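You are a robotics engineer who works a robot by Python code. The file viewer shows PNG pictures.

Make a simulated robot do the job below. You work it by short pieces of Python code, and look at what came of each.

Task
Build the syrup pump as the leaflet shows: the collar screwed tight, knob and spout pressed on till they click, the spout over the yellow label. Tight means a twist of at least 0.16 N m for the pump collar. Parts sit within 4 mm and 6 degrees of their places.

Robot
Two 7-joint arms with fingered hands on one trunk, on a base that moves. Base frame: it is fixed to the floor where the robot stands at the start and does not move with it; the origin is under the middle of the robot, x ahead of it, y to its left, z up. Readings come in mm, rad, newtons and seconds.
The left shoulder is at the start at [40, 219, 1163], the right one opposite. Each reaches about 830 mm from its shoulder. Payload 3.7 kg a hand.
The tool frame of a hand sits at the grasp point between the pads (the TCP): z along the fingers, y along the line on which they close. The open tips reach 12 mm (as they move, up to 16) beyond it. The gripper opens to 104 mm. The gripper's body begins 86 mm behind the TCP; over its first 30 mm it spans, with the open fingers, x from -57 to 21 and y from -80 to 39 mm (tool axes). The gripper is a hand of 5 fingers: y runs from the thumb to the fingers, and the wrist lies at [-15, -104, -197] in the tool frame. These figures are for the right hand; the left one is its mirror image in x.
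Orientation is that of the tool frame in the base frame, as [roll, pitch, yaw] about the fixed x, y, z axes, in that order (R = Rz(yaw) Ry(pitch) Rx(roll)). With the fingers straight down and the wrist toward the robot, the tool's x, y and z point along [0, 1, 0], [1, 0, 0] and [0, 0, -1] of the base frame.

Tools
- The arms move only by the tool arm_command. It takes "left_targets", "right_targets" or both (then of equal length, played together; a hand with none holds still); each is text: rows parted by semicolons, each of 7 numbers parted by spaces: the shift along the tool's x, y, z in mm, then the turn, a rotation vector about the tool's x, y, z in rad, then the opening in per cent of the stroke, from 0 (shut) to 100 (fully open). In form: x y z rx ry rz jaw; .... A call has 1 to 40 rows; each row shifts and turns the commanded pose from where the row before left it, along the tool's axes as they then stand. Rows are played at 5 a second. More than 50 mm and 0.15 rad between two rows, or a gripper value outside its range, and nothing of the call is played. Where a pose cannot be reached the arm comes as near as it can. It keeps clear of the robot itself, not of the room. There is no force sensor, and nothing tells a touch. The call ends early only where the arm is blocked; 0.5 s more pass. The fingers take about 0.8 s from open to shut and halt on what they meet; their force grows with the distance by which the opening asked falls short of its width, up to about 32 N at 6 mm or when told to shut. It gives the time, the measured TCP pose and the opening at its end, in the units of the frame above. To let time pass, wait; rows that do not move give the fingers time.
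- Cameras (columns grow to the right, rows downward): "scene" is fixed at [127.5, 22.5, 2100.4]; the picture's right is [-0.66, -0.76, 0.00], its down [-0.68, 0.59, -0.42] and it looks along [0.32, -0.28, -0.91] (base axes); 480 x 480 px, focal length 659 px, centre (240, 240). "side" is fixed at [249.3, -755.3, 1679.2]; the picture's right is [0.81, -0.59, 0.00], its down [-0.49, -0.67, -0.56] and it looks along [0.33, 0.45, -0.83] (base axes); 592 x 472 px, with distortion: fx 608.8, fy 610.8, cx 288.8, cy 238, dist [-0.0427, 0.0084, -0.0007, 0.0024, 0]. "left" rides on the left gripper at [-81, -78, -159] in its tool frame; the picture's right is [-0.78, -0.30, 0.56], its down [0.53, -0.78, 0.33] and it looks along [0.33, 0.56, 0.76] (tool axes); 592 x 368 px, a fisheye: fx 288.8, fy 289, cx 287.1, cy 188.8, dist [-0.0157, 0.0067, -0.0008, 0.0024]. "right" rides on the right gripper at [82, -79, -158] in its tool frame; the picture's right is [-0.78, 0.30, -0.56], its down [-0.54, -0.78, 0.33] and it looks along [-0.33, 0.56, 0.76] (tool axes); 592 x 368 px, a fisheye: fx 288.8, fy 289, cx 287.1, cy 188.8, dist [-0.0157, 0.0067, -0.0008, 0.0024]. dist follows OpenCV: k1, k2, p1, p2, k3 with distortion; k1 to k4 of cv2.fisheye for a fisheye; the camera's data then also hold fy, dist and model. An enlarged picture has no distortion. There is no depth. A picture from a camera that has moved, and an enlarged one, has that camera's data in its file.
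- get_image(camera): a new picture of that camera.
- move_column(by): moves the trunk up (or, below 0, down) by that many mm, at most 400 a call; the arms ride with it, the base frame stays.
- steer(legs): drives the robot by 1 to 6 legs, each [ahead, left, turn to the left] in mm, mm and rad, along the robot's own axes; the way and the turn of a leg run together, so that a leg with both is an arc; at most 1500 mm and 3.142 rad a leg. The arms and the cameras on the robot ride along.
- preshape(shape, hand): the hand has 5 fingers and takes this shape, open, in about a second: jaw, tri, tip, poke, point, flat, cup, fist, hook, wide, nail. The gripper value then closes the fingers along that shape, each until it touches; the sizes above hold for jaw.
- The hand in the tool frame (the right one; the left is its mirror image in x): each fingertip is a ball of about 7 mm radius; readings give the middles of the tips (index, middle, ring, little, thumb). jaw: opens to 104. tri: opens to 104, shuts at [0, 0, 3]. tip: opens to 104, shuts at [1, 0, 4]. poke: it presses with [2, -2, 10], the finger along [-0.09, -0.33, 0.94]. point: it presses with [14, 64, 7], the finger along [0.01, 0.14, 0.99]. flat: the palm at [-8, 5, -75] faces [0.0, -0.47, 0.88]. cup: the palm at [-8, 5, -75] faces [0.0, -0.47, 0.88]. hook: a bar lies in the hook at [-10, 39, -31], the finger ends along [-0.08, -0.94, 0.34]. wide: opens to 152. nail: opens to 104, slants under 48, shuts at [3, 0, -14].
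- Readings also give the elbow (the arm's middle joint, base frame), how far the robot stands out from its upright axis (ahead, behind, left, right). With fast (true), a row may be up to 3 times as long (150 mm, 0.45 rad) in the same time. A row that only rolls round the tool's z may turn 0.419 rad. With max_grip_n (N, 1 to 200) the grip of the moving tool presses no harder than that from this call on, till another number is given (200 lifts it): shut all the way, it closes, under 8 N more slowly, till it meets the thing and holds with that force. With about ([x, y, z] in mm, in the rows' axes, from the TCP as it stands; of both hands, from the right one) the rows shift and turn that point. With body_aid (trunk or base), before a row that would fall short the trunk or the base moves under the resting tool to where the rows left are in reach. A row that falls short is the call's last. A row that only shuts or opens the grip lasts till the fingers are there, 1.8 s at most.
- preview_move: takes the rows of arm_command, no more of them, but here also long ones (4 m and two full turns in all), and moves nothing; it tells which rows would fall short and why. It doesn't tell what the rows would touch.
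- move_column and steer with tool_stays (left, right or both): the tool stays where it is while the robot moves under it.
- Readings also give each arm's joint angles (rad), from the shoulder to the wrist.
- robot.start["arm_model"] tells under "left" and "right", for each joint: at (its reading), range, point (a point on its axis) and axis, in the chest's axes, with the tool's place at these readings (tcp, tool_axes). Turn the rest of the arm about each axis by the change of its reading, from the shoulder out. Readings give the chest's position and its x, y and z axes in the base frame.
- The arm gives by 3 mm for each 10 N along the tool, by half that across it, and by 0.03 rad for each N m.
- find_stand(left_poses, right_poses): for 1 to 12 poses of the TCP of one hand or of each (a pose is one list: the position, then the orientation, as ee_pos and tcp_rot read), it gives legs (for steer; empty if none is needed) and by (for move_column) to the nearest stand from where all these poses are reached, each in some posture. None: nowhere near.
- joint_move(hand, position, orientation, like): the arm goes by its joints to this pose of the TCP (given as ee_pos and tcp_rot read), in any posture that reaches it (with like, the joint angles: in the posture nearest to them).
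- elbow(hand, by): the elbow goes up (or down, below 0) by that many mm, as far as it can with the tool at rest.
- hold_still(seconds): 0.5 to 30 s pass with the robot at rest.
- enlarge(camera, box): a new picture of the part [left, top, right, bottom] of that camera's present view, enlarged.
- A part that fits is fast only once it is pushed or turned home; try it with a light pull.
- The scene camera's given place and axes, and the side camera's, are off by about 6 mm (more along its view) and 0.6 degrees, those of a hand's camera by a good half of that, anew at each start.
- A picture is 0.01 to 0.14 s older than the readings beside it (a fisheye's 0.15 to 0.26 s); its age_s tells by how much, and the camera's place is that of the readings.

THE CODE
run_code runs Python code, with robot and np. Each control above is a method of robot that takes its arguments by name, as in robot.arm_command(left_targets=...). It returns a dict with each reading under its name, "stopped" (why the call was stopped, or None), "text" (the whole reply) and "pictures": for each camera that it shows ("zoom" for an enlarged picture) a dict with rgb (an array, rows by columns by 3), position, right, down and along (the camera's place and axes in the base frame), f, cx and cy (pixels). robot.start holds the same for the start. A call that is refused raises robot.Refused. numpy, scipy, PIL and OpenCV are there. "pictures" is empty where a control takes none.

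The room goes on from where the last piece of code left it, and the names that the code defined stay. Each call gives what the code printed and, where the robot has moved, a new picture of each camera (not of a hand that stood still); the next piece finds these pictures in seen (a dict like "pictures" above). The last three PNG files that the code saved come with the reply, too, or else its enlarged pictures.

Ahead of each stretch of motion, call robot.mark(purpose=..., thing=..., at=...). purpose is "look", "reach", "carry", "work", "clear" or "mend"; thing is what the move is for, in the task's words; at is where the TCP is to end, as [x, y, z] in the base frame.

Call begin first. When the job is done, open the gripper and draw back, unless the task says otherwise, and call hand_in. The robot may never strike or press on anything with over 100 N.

Request:
begin()

```text
The code runs in /workdir/runs/start0.
time_s: 0.0
left_ee_pos: [419.6, -72.9, 1085.6]
left_tcp_rot: [-3.141, -0.001, 1.572]
left_grip_width: 103.5
left_shape: jaw
left_fingertips: [[-6.1, 58.2, 3.0], [11.5, 58.1, 3.5], [27.7, 60.7, 0.5], [43.1, 57.6, -19.1], [0.3, -59.2, 1.9]]
left_joint angles: [1.834, 0.11, -1.424, 1.819, 1.222, -1.754, 1.649]
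left_elbow: [346.9, 232.8, 1249.3]
right_ee_pos: [320.3, -433.3, 1125.6]
right_tcp_rot: [-3.14, 0.0, 1.57]
right_grip_width: 103.6
right_shape: jaw
right_fingertips: [[7.0, 58.5, 2.9], [-11.0, 58.3, 3.7], [-28.5, 58.9, 1.0], [-42.7, 56.6, -19.2], [-0.2, -59.6, 3.0]]
right_joint angles: [0.291, 1.218, 0.691, 2.14, 1.443, -2.007, 0.36]
right_elbow: [82.6, -518.8, 1074.2]
trunk travel left (down, up): [-400.0, 71.0]
robot x, y, heading: [0.0, 1.7, 0.003]
stands out: [496.0, 344.0, 290.0, 593.0]
chest position: [1.5, -1.9, 1161.9]
chest axes: [[1.0, 0.0, -0.0013], [0.0, 1.0, 0.0023], [0.0013, -0.0023, 1.0]]
at 0 s; pictures: scene, right, left, side
```

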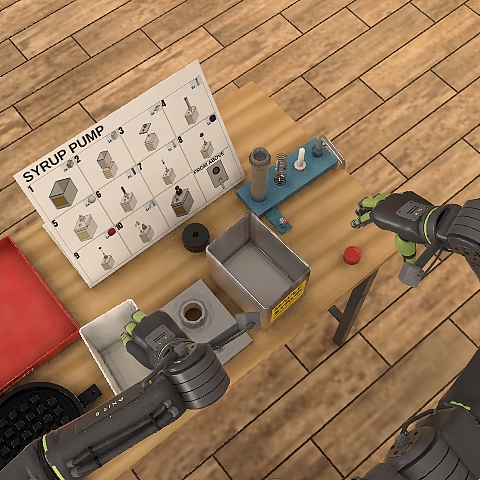

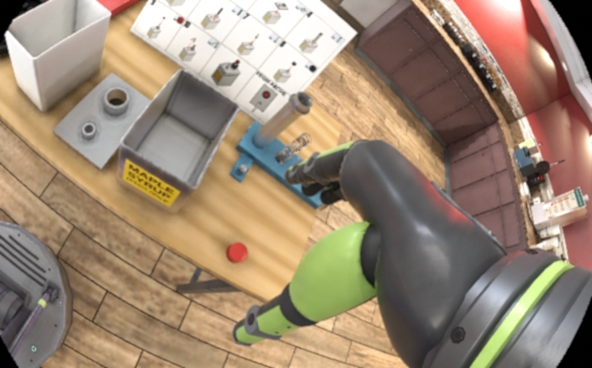

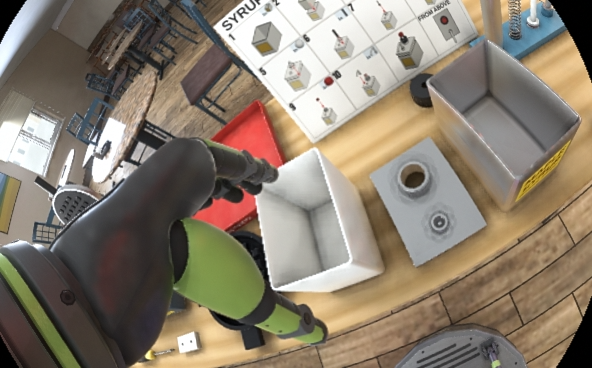

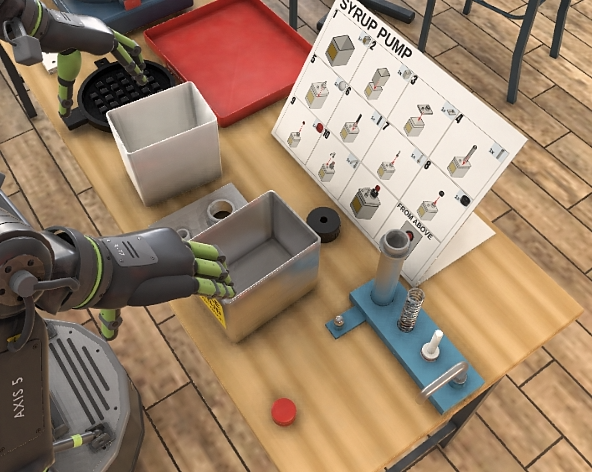

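```python
from PIL import Image
import cv2
def save(p,name):
    Image.fromarray(p['rgb'] if isinstance(p,dict) else p).save(name)
print(robot.start.keys())
for k,v in robot.start['pictures'].items():
    print(k,{a:b for a,b in v.items() if a!='rgb'})
r=robot.enlarge(camera='scene',box=[10,50,250,290]); save(r['pictures']['zoom'],'a.png')
print(r['pictures']['zoom']['rgb'].shape, r['text'])
r=robot.enlarge(camera='side',box=[270,0,540,290]); save(r['pictures']['zoom'],'b.png')
print(robot.start['arm_model'])
```

```text
dict_keys(['stopped', 'text', 'time_s', 'left_ee_pos', 'left_tcp_rot', 'left_grip_width', 'left_shape', 'left_fingertips', 'left_joint angles', 'left_elbow', 'right_ee_pos', 'right_tcp_rot', 'right_grip_width', 'right_shape', 'right_fingertips', 'right_joint angles', 'right_elbow', 'trunk travel left (down, up)', 'robot x, y, heading', 'stands out', 'chest position', 'chest axes', 'pictures', 'arm_model'])
scene {'position': array([ 127.5,   22.5, 2100.4]), 'right': array([-0.6553, -0.7554,  0.    ]), 'down': array([-0.6847,  0.594 , -0.4224]), 'along': array([ 0.319 , -0.2768, -0.9064]), 'f': 659.4, 'cx': 240.0, 'cy': 240.0, 'age_s': 0.077}
right {'position': array([ 242.8, -353.3, 1284.8]), 'right': array([ 0.2982, -0.7769,  0.5544]), 'down': array([-0.7781, -0.5343, -0.3302]), 'along': array([ 0.5528, -0.333 , -0.7639]), 'f': 288.8, 'cx': 287.1, 'cy': 188.8, 'fy': 289.0, 'dist': array([-0.0157,  0.0067, -0.0008,  0.0024]), 'model': 'fisheye', 'age_s': 0.189}
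left {'position': array([ 343.9, -154.3, 1245.1]), 'right': array([-0.2976, -0.7761, -0.5559]), 'down': array([-0.7774,  0.535 , -0.3307]), 'along': array([ 0.5541,  0.3338, -0.7626]), 'f': 288.8, 'cx': 287.1, 'cy': 188.8, 'fy': 289.0, 'dist': array([-0.0157,  0.0067, -0.0008,  0.0024]), 'model': 'fisheye', 'age_s': 0.234}
side {'position': array([ 249.3, -755.3, 1679.2]), 'right': array([ 0.8079, -0.5893,  0.    ]), 'down': array([-0.4893, -0.6708, -0.5573]), 'along': array([ 0.3284,  0.4502, -0.8303]), 'f': 608.8, 'cx': 288.8, 'cy': 238.0, 'fy': 610.8, 'dist': array([-0.0427,  0.0084, -0.0007,  0.0024,  0.    ]), 'model': 'radial', 'age_s': 0.078}
(480, 480, 3) 2.00 times; it has an f, cx and cy of its own
{'left': {'at': [1.83469, 0.10926, -1.42367, 1.81863, 1.22191, -1.75475, 1.64934], 'range': [[-1.15192, 2.96706], [-0.40143, 2.56563], [-2.56563, 2.56563], [0.03491, 2.51327], [-2.86234, 2.86234], [-2.00713, 2.00713], [-3.00197, 3.00197]], 'point': [[38.5, 153.3, 0.3], [38.5, 221.8, 0.1], [129.8, 232.2, 24.9], [344.1, 236.9, 86.1], [346.9, 142.4, 101.6], [312.7, -52.7, 122.1], [345.9, -52.8, 78.3]], 'axis': [[0.0, -1.0, 0.0023], [-0.262, 0.0022, 0.9651], [-0.9593, -0.1096, -0.2602], [0.2746, -0.1479, -0.9501], [0.1718, 0.9798, -0.1029], [-0.7952, 0.0763, -0.6015], [-0.6031, 0.0028, 0.7977]], 'slides': [False, False, False, False, False, False, False], 'tcp': [417.5, -68.4, -74.9], 'tool_axes': [[0.0, 1.0, -0.0035], [1.0, 0.0, 0.0016], [0.0016, -0.0035, -1.0]]}, 'right': {'at': [0.29217, 1.21859, 0.69202, 2.13942, 1.44374, -2.00765, 0.35971], 'range': [[-1.15192, 2.96706], [-0.40143, 2.56563], [-2.56563, 2.56563], [0.03491, 2.51327], [-2.86234, 2.86234], [-2.00713, 2.00713], [-3.00197, 3.00197]], 'point': [[38.5, -148.0, 1.0], [38.5, -216.5, 1.1], [48.0, -305.9, -30.1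], [81.4, -518.8, -87.0], [128.6, -506.8, -4.5], [212.5, -442.7, 164.3], [245.7, -442.9, 120.4]], 'axis': [[0.0, -1.0, 0.0023], [-0.9573, -0.0007, -0.2892], [0.0998, -0.9394, -0.3281], [-0.8198, -0.2644, 0.5079], [0.4214, 0.322, 0.8478], [0.2807, -0.9352, 0.2156], [0.6031, -0.0028, -0.7976]], 'slides': [False, False, False, False, False, False, False], 'tcp': [317.3, -428.5, -32.8], 'tool_axes': [[0.0, 1.0, -0.0036], [1.0, 0.0, 0.0016], [0.0016, -0.0036, -1.0]]}}
at 0 s; pictures: a.png, b.png
```

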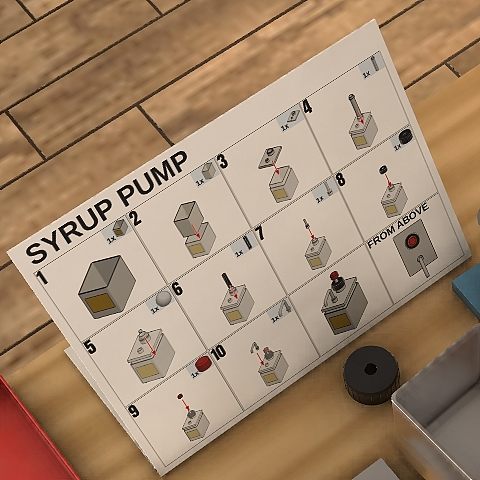

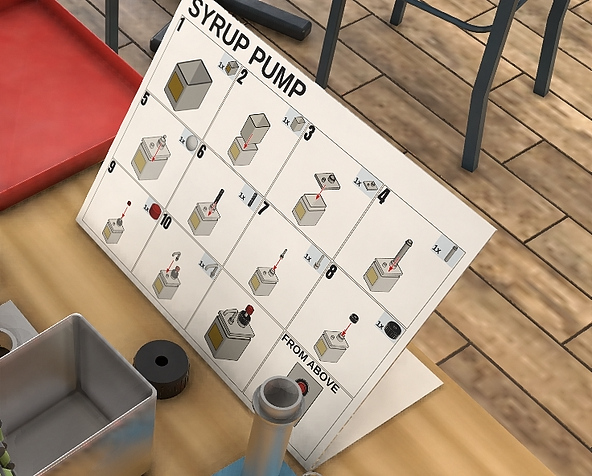

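```python
def zoom(cam,box,name=None):
    r=robot.enlarge(camera=cam,box=[int(b) for b in box]); p=r['pictures']['zoom']
    if name: save(p,name)
    return p
# rectified leaflet from side camera mosaics
def mosaic(cam,box,sub,scale=6):
    pass
ims=[]
for c in [(342,52),(382,82),(422,120),(465,160),(320,93),(352,125),(392,165),(435,205),(300,133),(330,168),(368,202),(412,235)]:
    p=zoom('side',[c[0]-49,c[1]-39,c[0]+49,c[1]+39]); ims.append(p['rgb'])
print(ims[0].shape)
for k in range(3):
    save(np.vstack([np.hstack(ims[4*k:4*k+2]),np.hstack(ims[4*k+2:4*k+4])]),f'l{k}.png')
```

```text
(476, 592, 3)
at 0 s; pictures: l0.png, l1.png, l2.png
```

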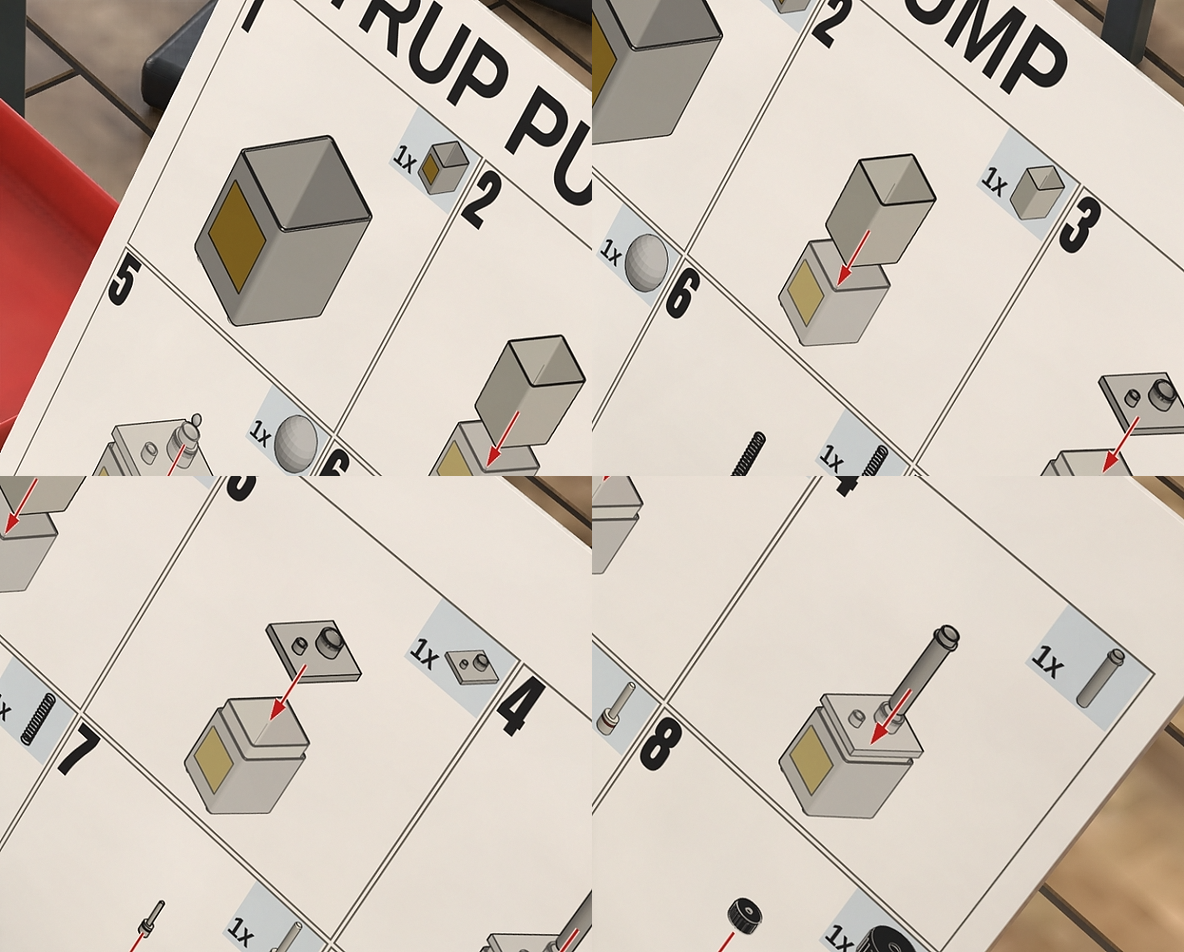

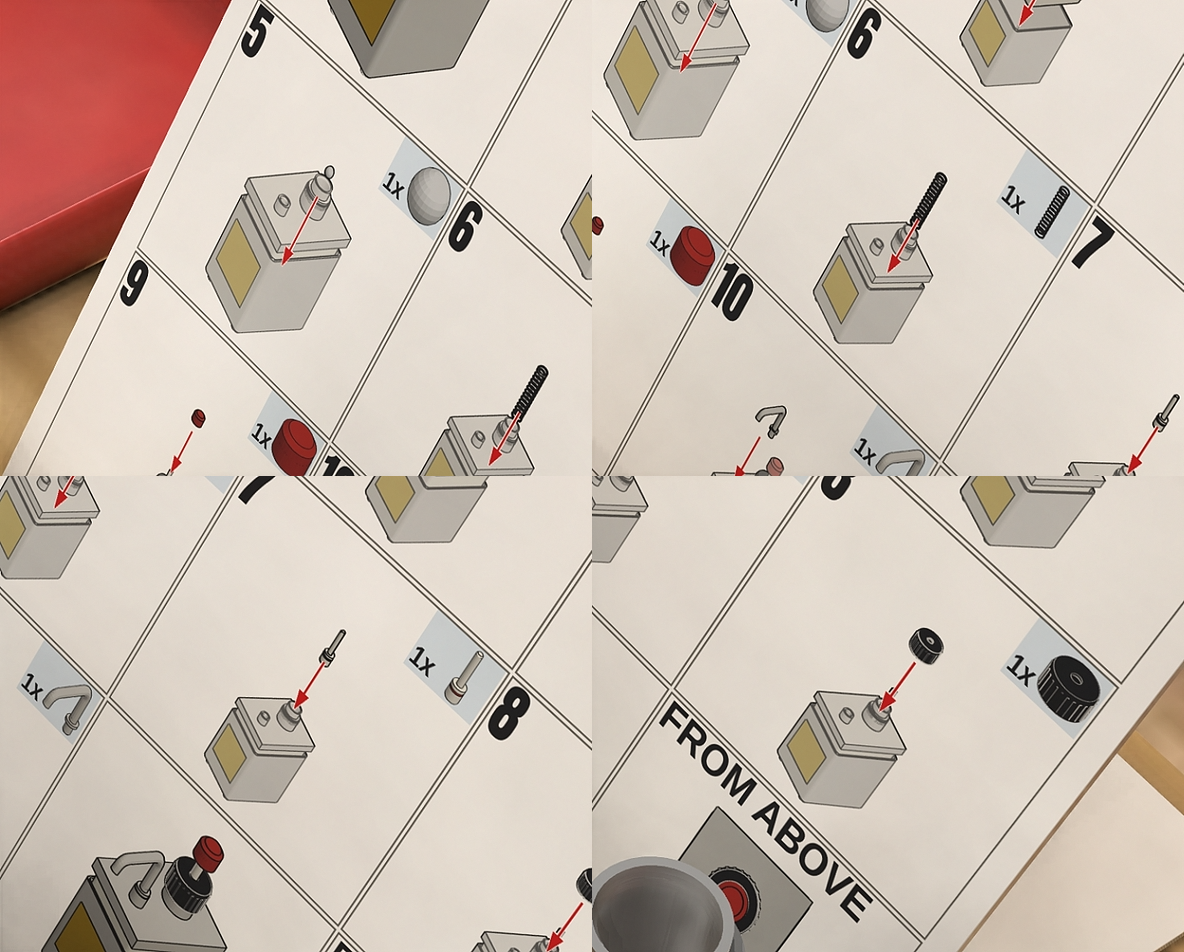

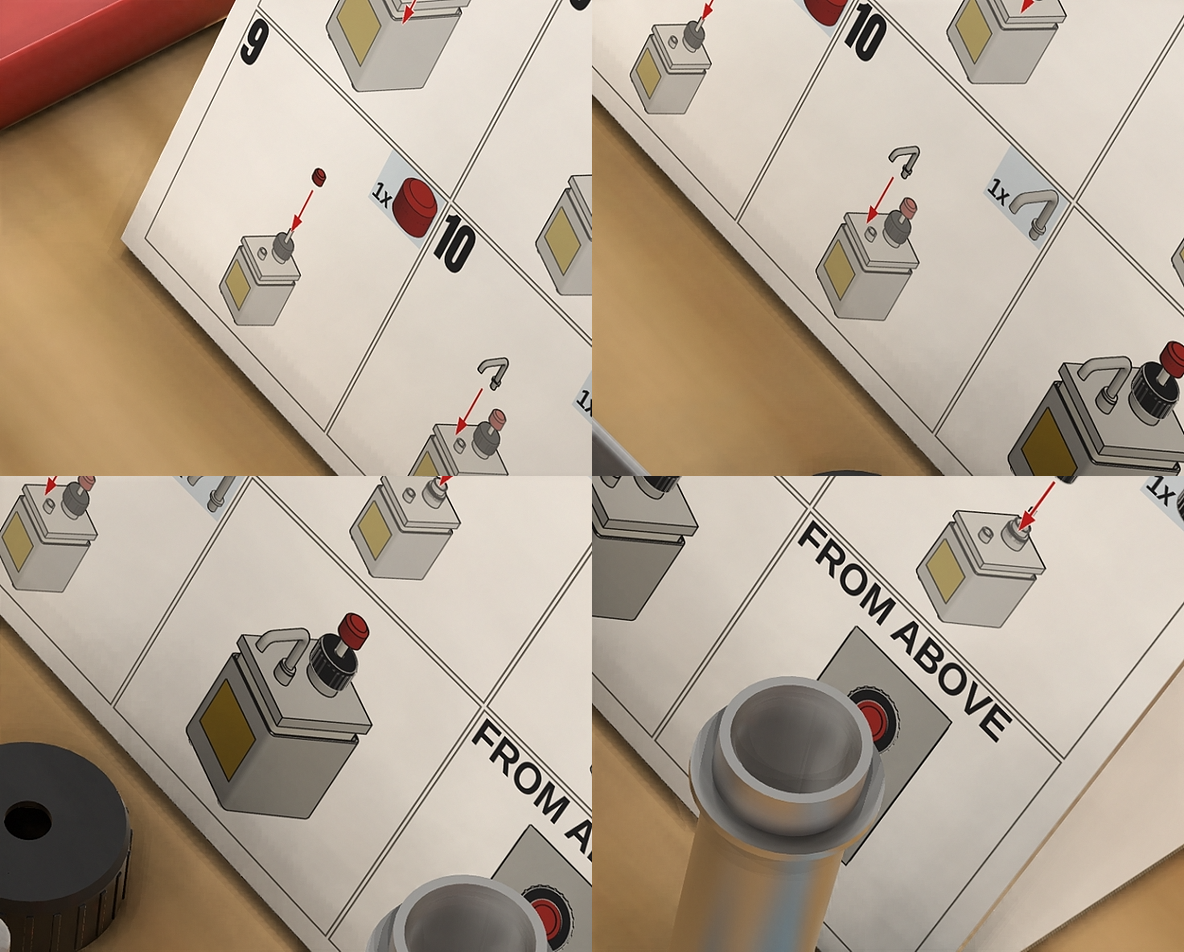

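```python
Z={}
Z['s1']=zoom('side',[310,220,500,420]); Z['c1']=zoom('scene',[230,115,370,255])
Z['s2']=zoom('side',[100,70,350,350]); Z['c2']=zoom('scene',[70,190,320,440])
save(Z['s1'],'a.png');save(Z['c1'],'b.png');save(Z['s2'],'c.png')
for k in Z: print(k,{a:b for a,b in Z[k].items() if a!='rgb'},Z[k]['rgb'].shape)
```

```text
s1 {'position': array([ 249.3, -755.3, 1679.2]), 'right': array([ 0.8079, -0.5893,  0.    ]), 'down': array([-0.4893, -0.6708, -0.5573]), 'along': array([ 0.3284,  0.4502, -0.8303]), 'f': 1443.8, 'cx': 19.0, 'cy': 42.5, 'age_s': 0.078} (476, 592, 3)
c1 {'position': array([ 127.5,   22.5, 2100.4]), 'right': array([-0.6553, -0.7554,  0.    ]), 'down': array([-0.6847,  0.594 , -0.4224]), 'along': array([ 0.319 , -0.2768, -0.9064]), 'f': 2260.8, 'cx': 34.3, 'cy': 428.6, 'age_s': 0.077} (480, 480, 3)
s2 {'position': array([ 249.3, -755.3, 1679.2]), 'right': array([ 0.8079, -0.5893,  0.    ]), 'down': array([-0.4893, -0.6708, -0.5573]), 'along': array([ 0.3284,  0.4502, -0.8303]), 'f': 1030.7, 'cx': 405.4, 'cy': 285.6, 'age_s': 0.078} (476, 592, 3)
c2 {'position': array([ 127.5,   22.5, 2100.4]), 'right': array([-0.6553, -0.7554,  0.    ]), 'down': array([-0.6847,  0.594 , -0.4224]), 'along': array([ 0.319 , -0.2768, -0.9064]), 'f': 1266.0, 'cx': 326.4, 'cy': 96.0, 'age_s': 0.077} (480, 480, 3)
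at 0 s; pictures: a.png, b.png, c.png
```

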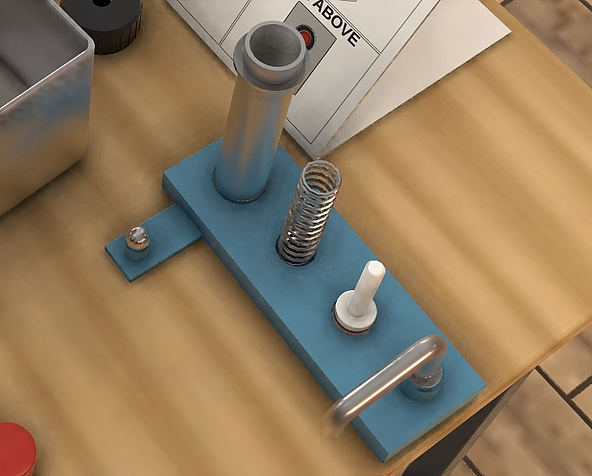

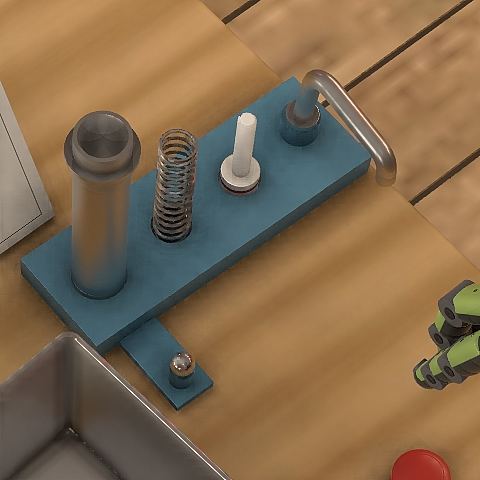

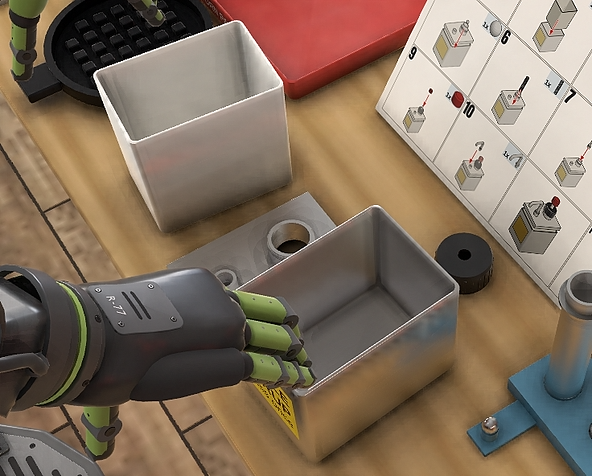

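```python
Z['l1']=zoom('left',[240,100,520,330]); Z['l2']=zoom('left',[400,10,592,220]); Z['r1']=zoom('right',[100,60,340,280])
Z['r2']=zoom('right',[0,0,200,190])
save(Z['l1'],'a.png');save(Z['r1'],'b.png');save(np.vstack([Z['l2']['rgb'],Z['r2']['rgb']]),'c.png')
for k in ['l1','l2','r1','r2']: print(k,{a:b for a,b in Z[k].items() if a!='rgb'},Z[k]['rgb'].shape)
```

```text
l1 {'position': array([ 343.9, -154.3, 1245.1]), 'right': array([-0.2976, -0.7761, -0.5559]), 'down': array([-0.7774,  0.535 , -0.3307]), 'along': array([ 0.5541,  0.3338, -0.7626]), 'f': 430.0, 'cx': 77.2, 'cy': 230.5, 'age_s': 0.234} (592, 592, 3)
l2 {'position': array([ 343.9, -154.3, 1245.1]), 'right': array([-0.2976, -0.7761, -0.5559]), 'down': array([-0.7774,  0.535 , -0.3307]), 'along': array([ 0.5541,  0.3338, -0.7626]), 'f': 254.2, 'cx': 46.8, 'cy': 544.8, 'age_s': 0.234} (592, 592, 3)
r1 {'position': array([ 242.8, -353.3, 1284.8]), 'right': array([ 0.2982, -0.7769,  0.5544]), 'down': array([-0.7781, -0.5343, -0.3302]), 'along': array([ 0.5528, -0.333 , -0.7639]), 'f': 572.5, 'cx': 477.6, 'cy': 349.1, 'age_s': 0.189} (592, 592, 3)
r2 {'position': array([ 242.8, -353.3, 1284.8]), 'right': array([ 0.2982, -0.7769,  0.5544]), 'down': array([-0.7781, -0.5343, -0.3302]), 'along': array([ 0.5528, -0.333 , -0.7639]), 'f': 275.2, 'cx': 590.1, 'cy': 590.1, 'age_s': 0.189} (592, 592, 3)
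at 0 s; pictures: a.png, b.png, c.png
```

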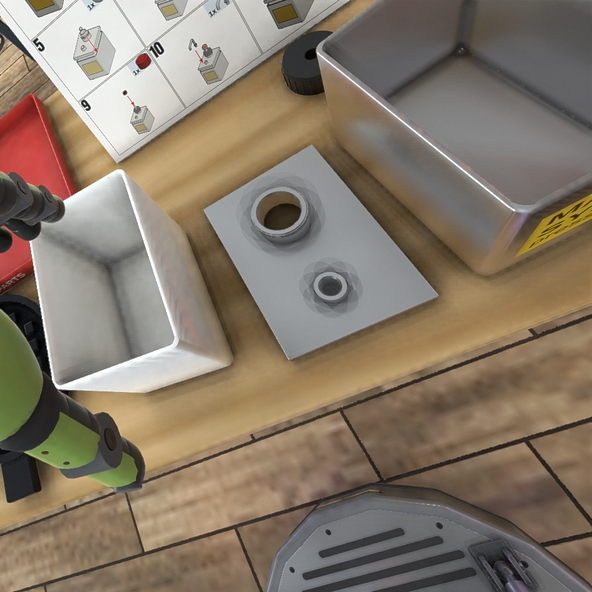

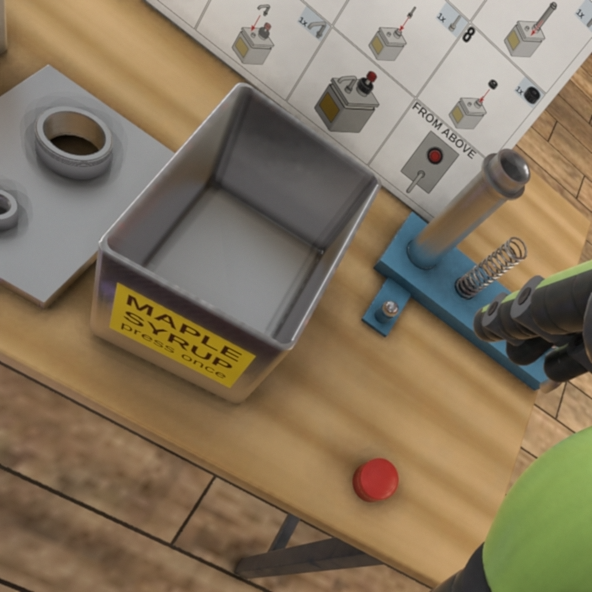

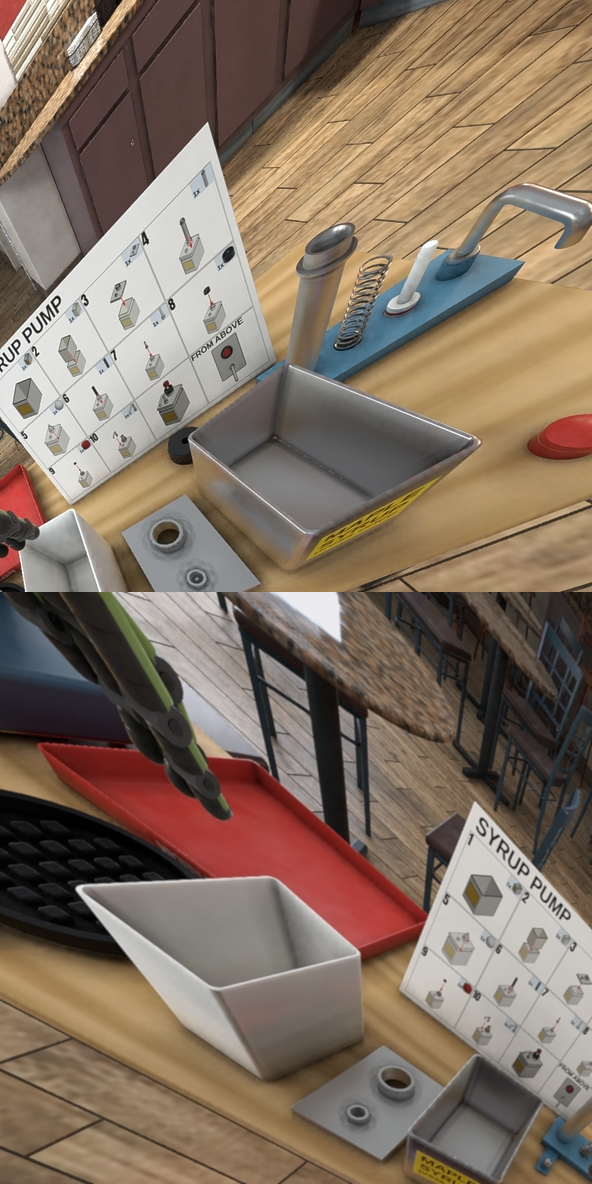

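```python
from scipy.spatial.transform import Rotation as Rot
from scipy.optimize import least_squares
def camR(p): 
    R=np.array([p['right'],p['down'],p['along']],float).T
    U,_,V=np.linalg.svd(R); return U@V
def ray_cam(p,uv):
    u,v=uv; x=(u-p['cx'])/p['f']; y=(v-p['cy'])/p.get('fy',p['f'])
    m=p.get('model')
    if m=='fisheye':
        td=np.hypot(x,y); k=p['dist']; t=td
        for _ in range(10): t=td/(1+k[0]*t**2+k[1]*t**4+k[2]*t**6+k[3]*t**8)
        s=np.sin(t)/max(td,1e-9); return np.array([x*s,y*s,np.cos(t)])
    if m=='radial':
        q=cv2.undistortPoints(np.array([[[x,y]]],float),np.eye(3),np.array(p['dist'],float))[0,0]; x,y=q
    d=np.array([x,y,1.]); return d/np.linalg.norm(d)
def proj_cam(p,X):
    X=np.atleast_2d(X); m=p.get('model')
    if m=='fisheye':
        r=np.hypot(X[:,0],X[:,1]); t=np.arctan2(r,X[:,2]); k=p['dist']
        td=t*(1+k[0]*t**2+k[1]*t**4+k[2]*t**6+k[3]*t**8); x=X[:,0]*td/np.maximum(r,1e-9); y=X[:,1]*td/np.maximum(r,1e-9)
    else:
        x=X[:,0]/X[:,2]; y=X[:,1]/X[:,2]
        if m=='radial':
            k1,k2,p1,p2,k3=p['dist']; r2=x*x+y*y; c=1+k1*r2+k2*r2**2+k3*r2**3
            x,y=x*c+2*p1*x*y+p2*(r2+2*x*x), y*c+p1*(r2+2*y*y)+2*p2*x*y
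    return np.stack([p['cx']+p['f']*x,p['cy']+p.get('fy',p['f'])*y],1)
CORR={c:np.zeros(6) for c in ['scene','side','left','right']}  # camera-frame shift, rotvec
def pose(p,corr=None):
    c=CORR[p['cam']] if corr is None else corr
    R=camR(p); return np.array(p['position'],float)+R@c[:3], R@Rot.from_rotvec(c[3:]).as_matrix()
def ray(p,uv):
    o,R=pose(p); return o,R@ray_cam(p,uv)
def proj(p,X,corr=None):
    o,R=pose(p,corr); r=proj_cam(p,(np.atleast_2d(X)-o)@R); return r[0] if np.ndim(X)==1 else r
def tri(obs):
    A=np.zeros((3,3));b=np.zeros(3);rs=[]
    for p,uv in obs:
        o,d=ray(p,uv); M=np.eye(3)-np.outer(d,d); A+=M;b+=M@o; rs.append((o,M))
    X=np.linalg.solve(A,b); return X,[round(float(np.linalg.norm(M@(X-o))),1) for o,M in rs]
def onz(p,uv,z):
    o,d=ray(p,uv); return o+d*(z-o[2])/d[2]
def zoom(cam,box,name=None):
    r=robot.enlarge(camera=cam,box=[int(round(b)) for b in box]); p=r['pictures']['zoom']; p['cam']=cam
    if name: save(p,name)
    return p
for k in Z: Z[k]['cam']={'s':'side','c':'scene','l':'left','r':'right'}[k[0]]
P0={k:dict(v,cam=k) for k,v in robot.start['pictures'].items()}
np.set_printoptions(precision=1,suppress=True,linewidth=160)
pts={'ball':[('s1',(137,238)),('c1',(182,363)),('r1',(391,308))],
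'cyltop':[('s1',(274,45)),('c1',(103,136)),('r1',(512,166)),('l2',(331,238))],
'sprtop':[('s1',(320,177)),('c1',(177,146)),('r1',(515,248)),('l2',(376,264))],
'pistop':[('s1',(375,268)),('c1',(246,119)),('l2',(431,244))],
'rackA':[('s1',(163,172)),('c1',(104,349)),('r1',(375,266))],
'rackB':[('s1',(486,385)),('c1',(297,77))],
'tab':[('s1',(105,247)),('c1',(178,406)),('r1',(362,319))],
'collar':[('s2',(465,256))],
'lidA':[('l1',(312,145)),('s2',(309,192))],
'lidB':[('l1',(204,210)),('r1',(49,66))],
'lidneck':[('l1',(279,209)),('r1',(74,131)),('s2',(289,238))],
'hFL':[('l1',(322,46)),('r1',(243,86)),('s2',(375,207)),('c1',(68,334))],
'hFR':[('r1',(378,181)),('s2',(457,284)),('l2',(290,366))],
'hNL':[('l1',(522,208)),('r1',(102,243))],
'jFR':[('l1',(122,172)),('s2',(282,86))],
'jNR':[('l1',(177,342)),('s2',(134,143))],
'jNL':[('l1',(57,386)),('s2',(95,72))],
}
for k,o in pts.items():
    if len(o)>1: print(k,*tri([(Z[a],uv) for a,uv in o]))
print('knob',tri([(Z['r1'],(377,479)),(P0['side'],(284,409)),(P0['scene'],(353,254))]))
print('collar',tri([(Z['s2'],(465,256)),(P0['scene'],(196,236))]))
```

```text
ball [ 553.8 -460.1  828.4] [4.7, 7.7, 8.8]
cyltop [ 641.1 -463.4  984.9] [3.8, 9.3, 9.4, 6.4]
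sprtop [ 638.1 -523.3  916. ] [3.3, 9.9, 9.7, 6.4]
pistop [ 634.4 -584.1  894. ] [1.0, 7.8, 7.0]
rackA [ 596.8 -430.4  819.8] [8.7, 9.8, 11.1]
rackB [ 658.8 -666.9  835.3] [5.2, 5.2]
tab [ 539.8 -445.2  806.6] [5.2, 8.1, 9.4]
lidA [ 525.7 -215.5  930.1] [8.8, 8.8]
lidB [ 578.4 -115.7  813.7] [3.7, 3.7]
lidneck [ 524.4 -175.4  834.2] [4.6, 5.5, 4.1]
hFL [ 537.8 -295.6  996.1] [49.2, 30.1, 12.4, 66.7]
hFR [ 577.8 -376.6  938.3] [5.5, 2.5, 3.6]
hNL [ 406.2 -266.1  944.2] [3.2, 3.2]
jFR [587.4 -85.2 939.2] [3.8, 3.8]
jNR [433.4 -60.4 930.2] [1.7, 1.7]
jNL [448.8  55.8 924.4] [2.5, 2.5]
knob (array([ 404.2, -521.5,  816.7]), [9.0, 6.2, 10.6])
collar (array([ 649.2, -301.8,  829.8]), [5.5, 5.5])
at 0 s; pictures: none, as the robot has not moved
```

```python
import time
from PIL import ImageDraw
CUR=dict(P0)
SZ={'scene':(480,480),'side':(592,472),'left':(592,368),'right':(592,368)}
def zoom_at(cam,X,half=40):
    u,v=proj(CUR[cam],np.array(X,float)); W,H=SZ[cam]
    if not(0<u<W and 0<v<H): return None
    hh=half*0.8 if cam=='side' else half
    u=min(max(u,half),W-half); v=min(max(v,hh),H-hh)
    return zoom(cam,[u-half,v-hh,u+half,v+hh])
def crop(p,uv,size=120,up=2):
    # returns a sub-picture w/ own intrinsics
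    u0=int(round(uv[0]))-size//2; v0=int(round(uv[1]))-size//2
    im=Image.fromarray(p['rgb']).crop((u0,v0,u0+size,v0+size)).resize((size*up,size*up),Image.BICUBIC)
    q=dict(p); q['rgb']=np.array(im); q['f']=p['f']*up
    if 'fy' in p: q['fy']=p['fy']*up
    q['cx']=(p['cx']-u0)*up; q['cy']=(p['cy']-v0)*up
    return q
def sheet(ps,cols,name,labels=None):
    h=max(p['rgb'].shape[0] for p in ps if p); w=max(p['rgb'].shape[1] for p in ps if p)
    rows=(len(ps)+cols-1)//cols; S=Image.new('RGB',(w*cols,h*rows))
    for i,p in enumerate(ps):
        if p is None: continue
        S.paste(Image.fromarray(p['rgb']),((i%cols)*w,(i//cols)*h))
    d=ImageDraw.Draw(S)
    if labels:
        for i,l in enumerate(labels): d.text(((i%cols)*w+3,(i//cols)*h+3),str(l),fill=(255,255,0))
    S.save(name); return (w,h)
t=time.time()
A={}
for cam in ['scene','side','right','left']:
    A[cam]=zoom_at(cam,[590,-470,830],49)
print(time.time()-t)
print(sheet([A[c] for c in A],2,'a.png'))
```

```text
7.287899494171143
(592, 592)
at 0 s; pictures: a.png
```

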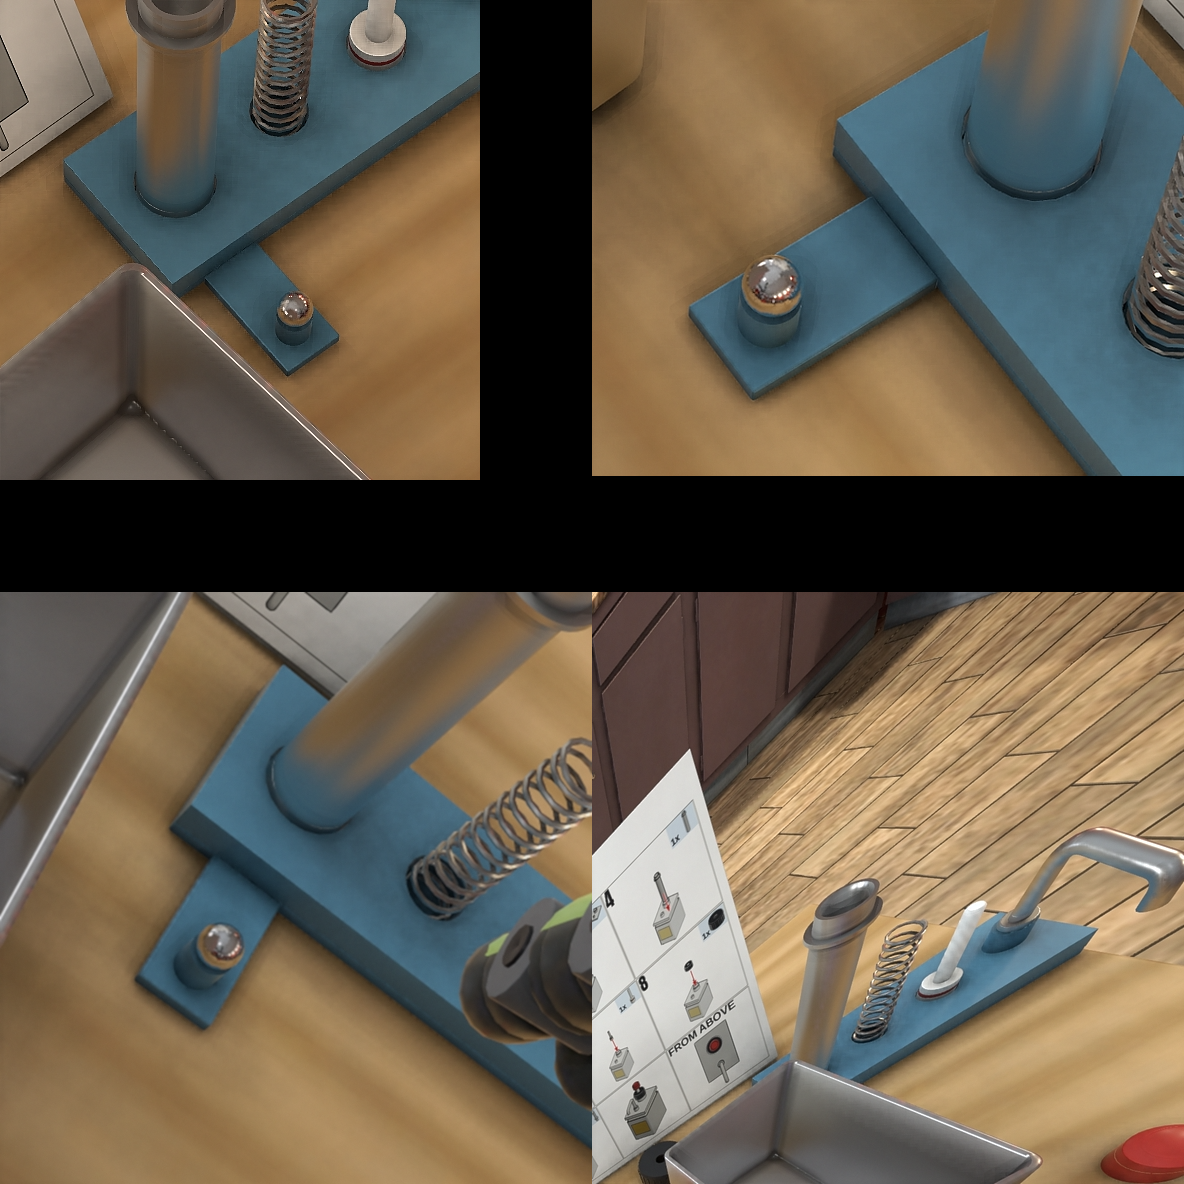

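```python
OBS=[]  # (name, pic, uv)
def add(pic,off=(0,0),**kw):
    for k,uv in kw.items(): OBS.append((k,pic,(uv[0]-off[0],uv[1]-off[1])))
add(A['scene'],(0,0),ball=(295,308),rackFL=(64,161),tabL=(288,372),tabR=(339,336),leafBR=(111,98))
add(A['side'],(592,0),ball=(771,284),rackNL=(837,120),tabL=(690,305),tabR=(753,392))
add(A['right'],(0,592),ball=(220,944),rackFL=(282,665),rackNL=(188,820),tabL=(139,977),tabR=(210,1023))
add(A['left'],(592,592),leafTR=(689,749),leafBR=(777,1059),rackNR=(1098,928),rackFL=(752,1079))
B={}
B['scene']=zoom('scene',[150,50,270,170]); B['side']=zoom('side',[400,120,560,300]); B['right']=zoom('right',[230,0,370,140]); B['left']=zoom('left',[380,0,520,110])
C={}
C['scene']=zoom('scene',[10,165,150,305]); C['side']=zoom('side',[260,0,420,160]); C['right']=zoom('right',[110,0,230,100]); C['left']=zoom('left',[200,0,380,160])
print(sheet([B[c] for c in B],2,'a.png'));print(sheet([C[c] for c in C],2,'b.png'))
D={}
D['scene']=zoom('scene',[160,260,320,380]); D['side']=zoom('side',[140,170,260,260]); D['right']=zoom('right',[50,65,190,215]); D['left']=zoom('left',[360,130,500,275])
sheet([D[c] for c in D],2,'c.png')
```

```text
(592, 592)
(592, 592)
at 0 s; pictures: a.png, b.png, c.png
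```

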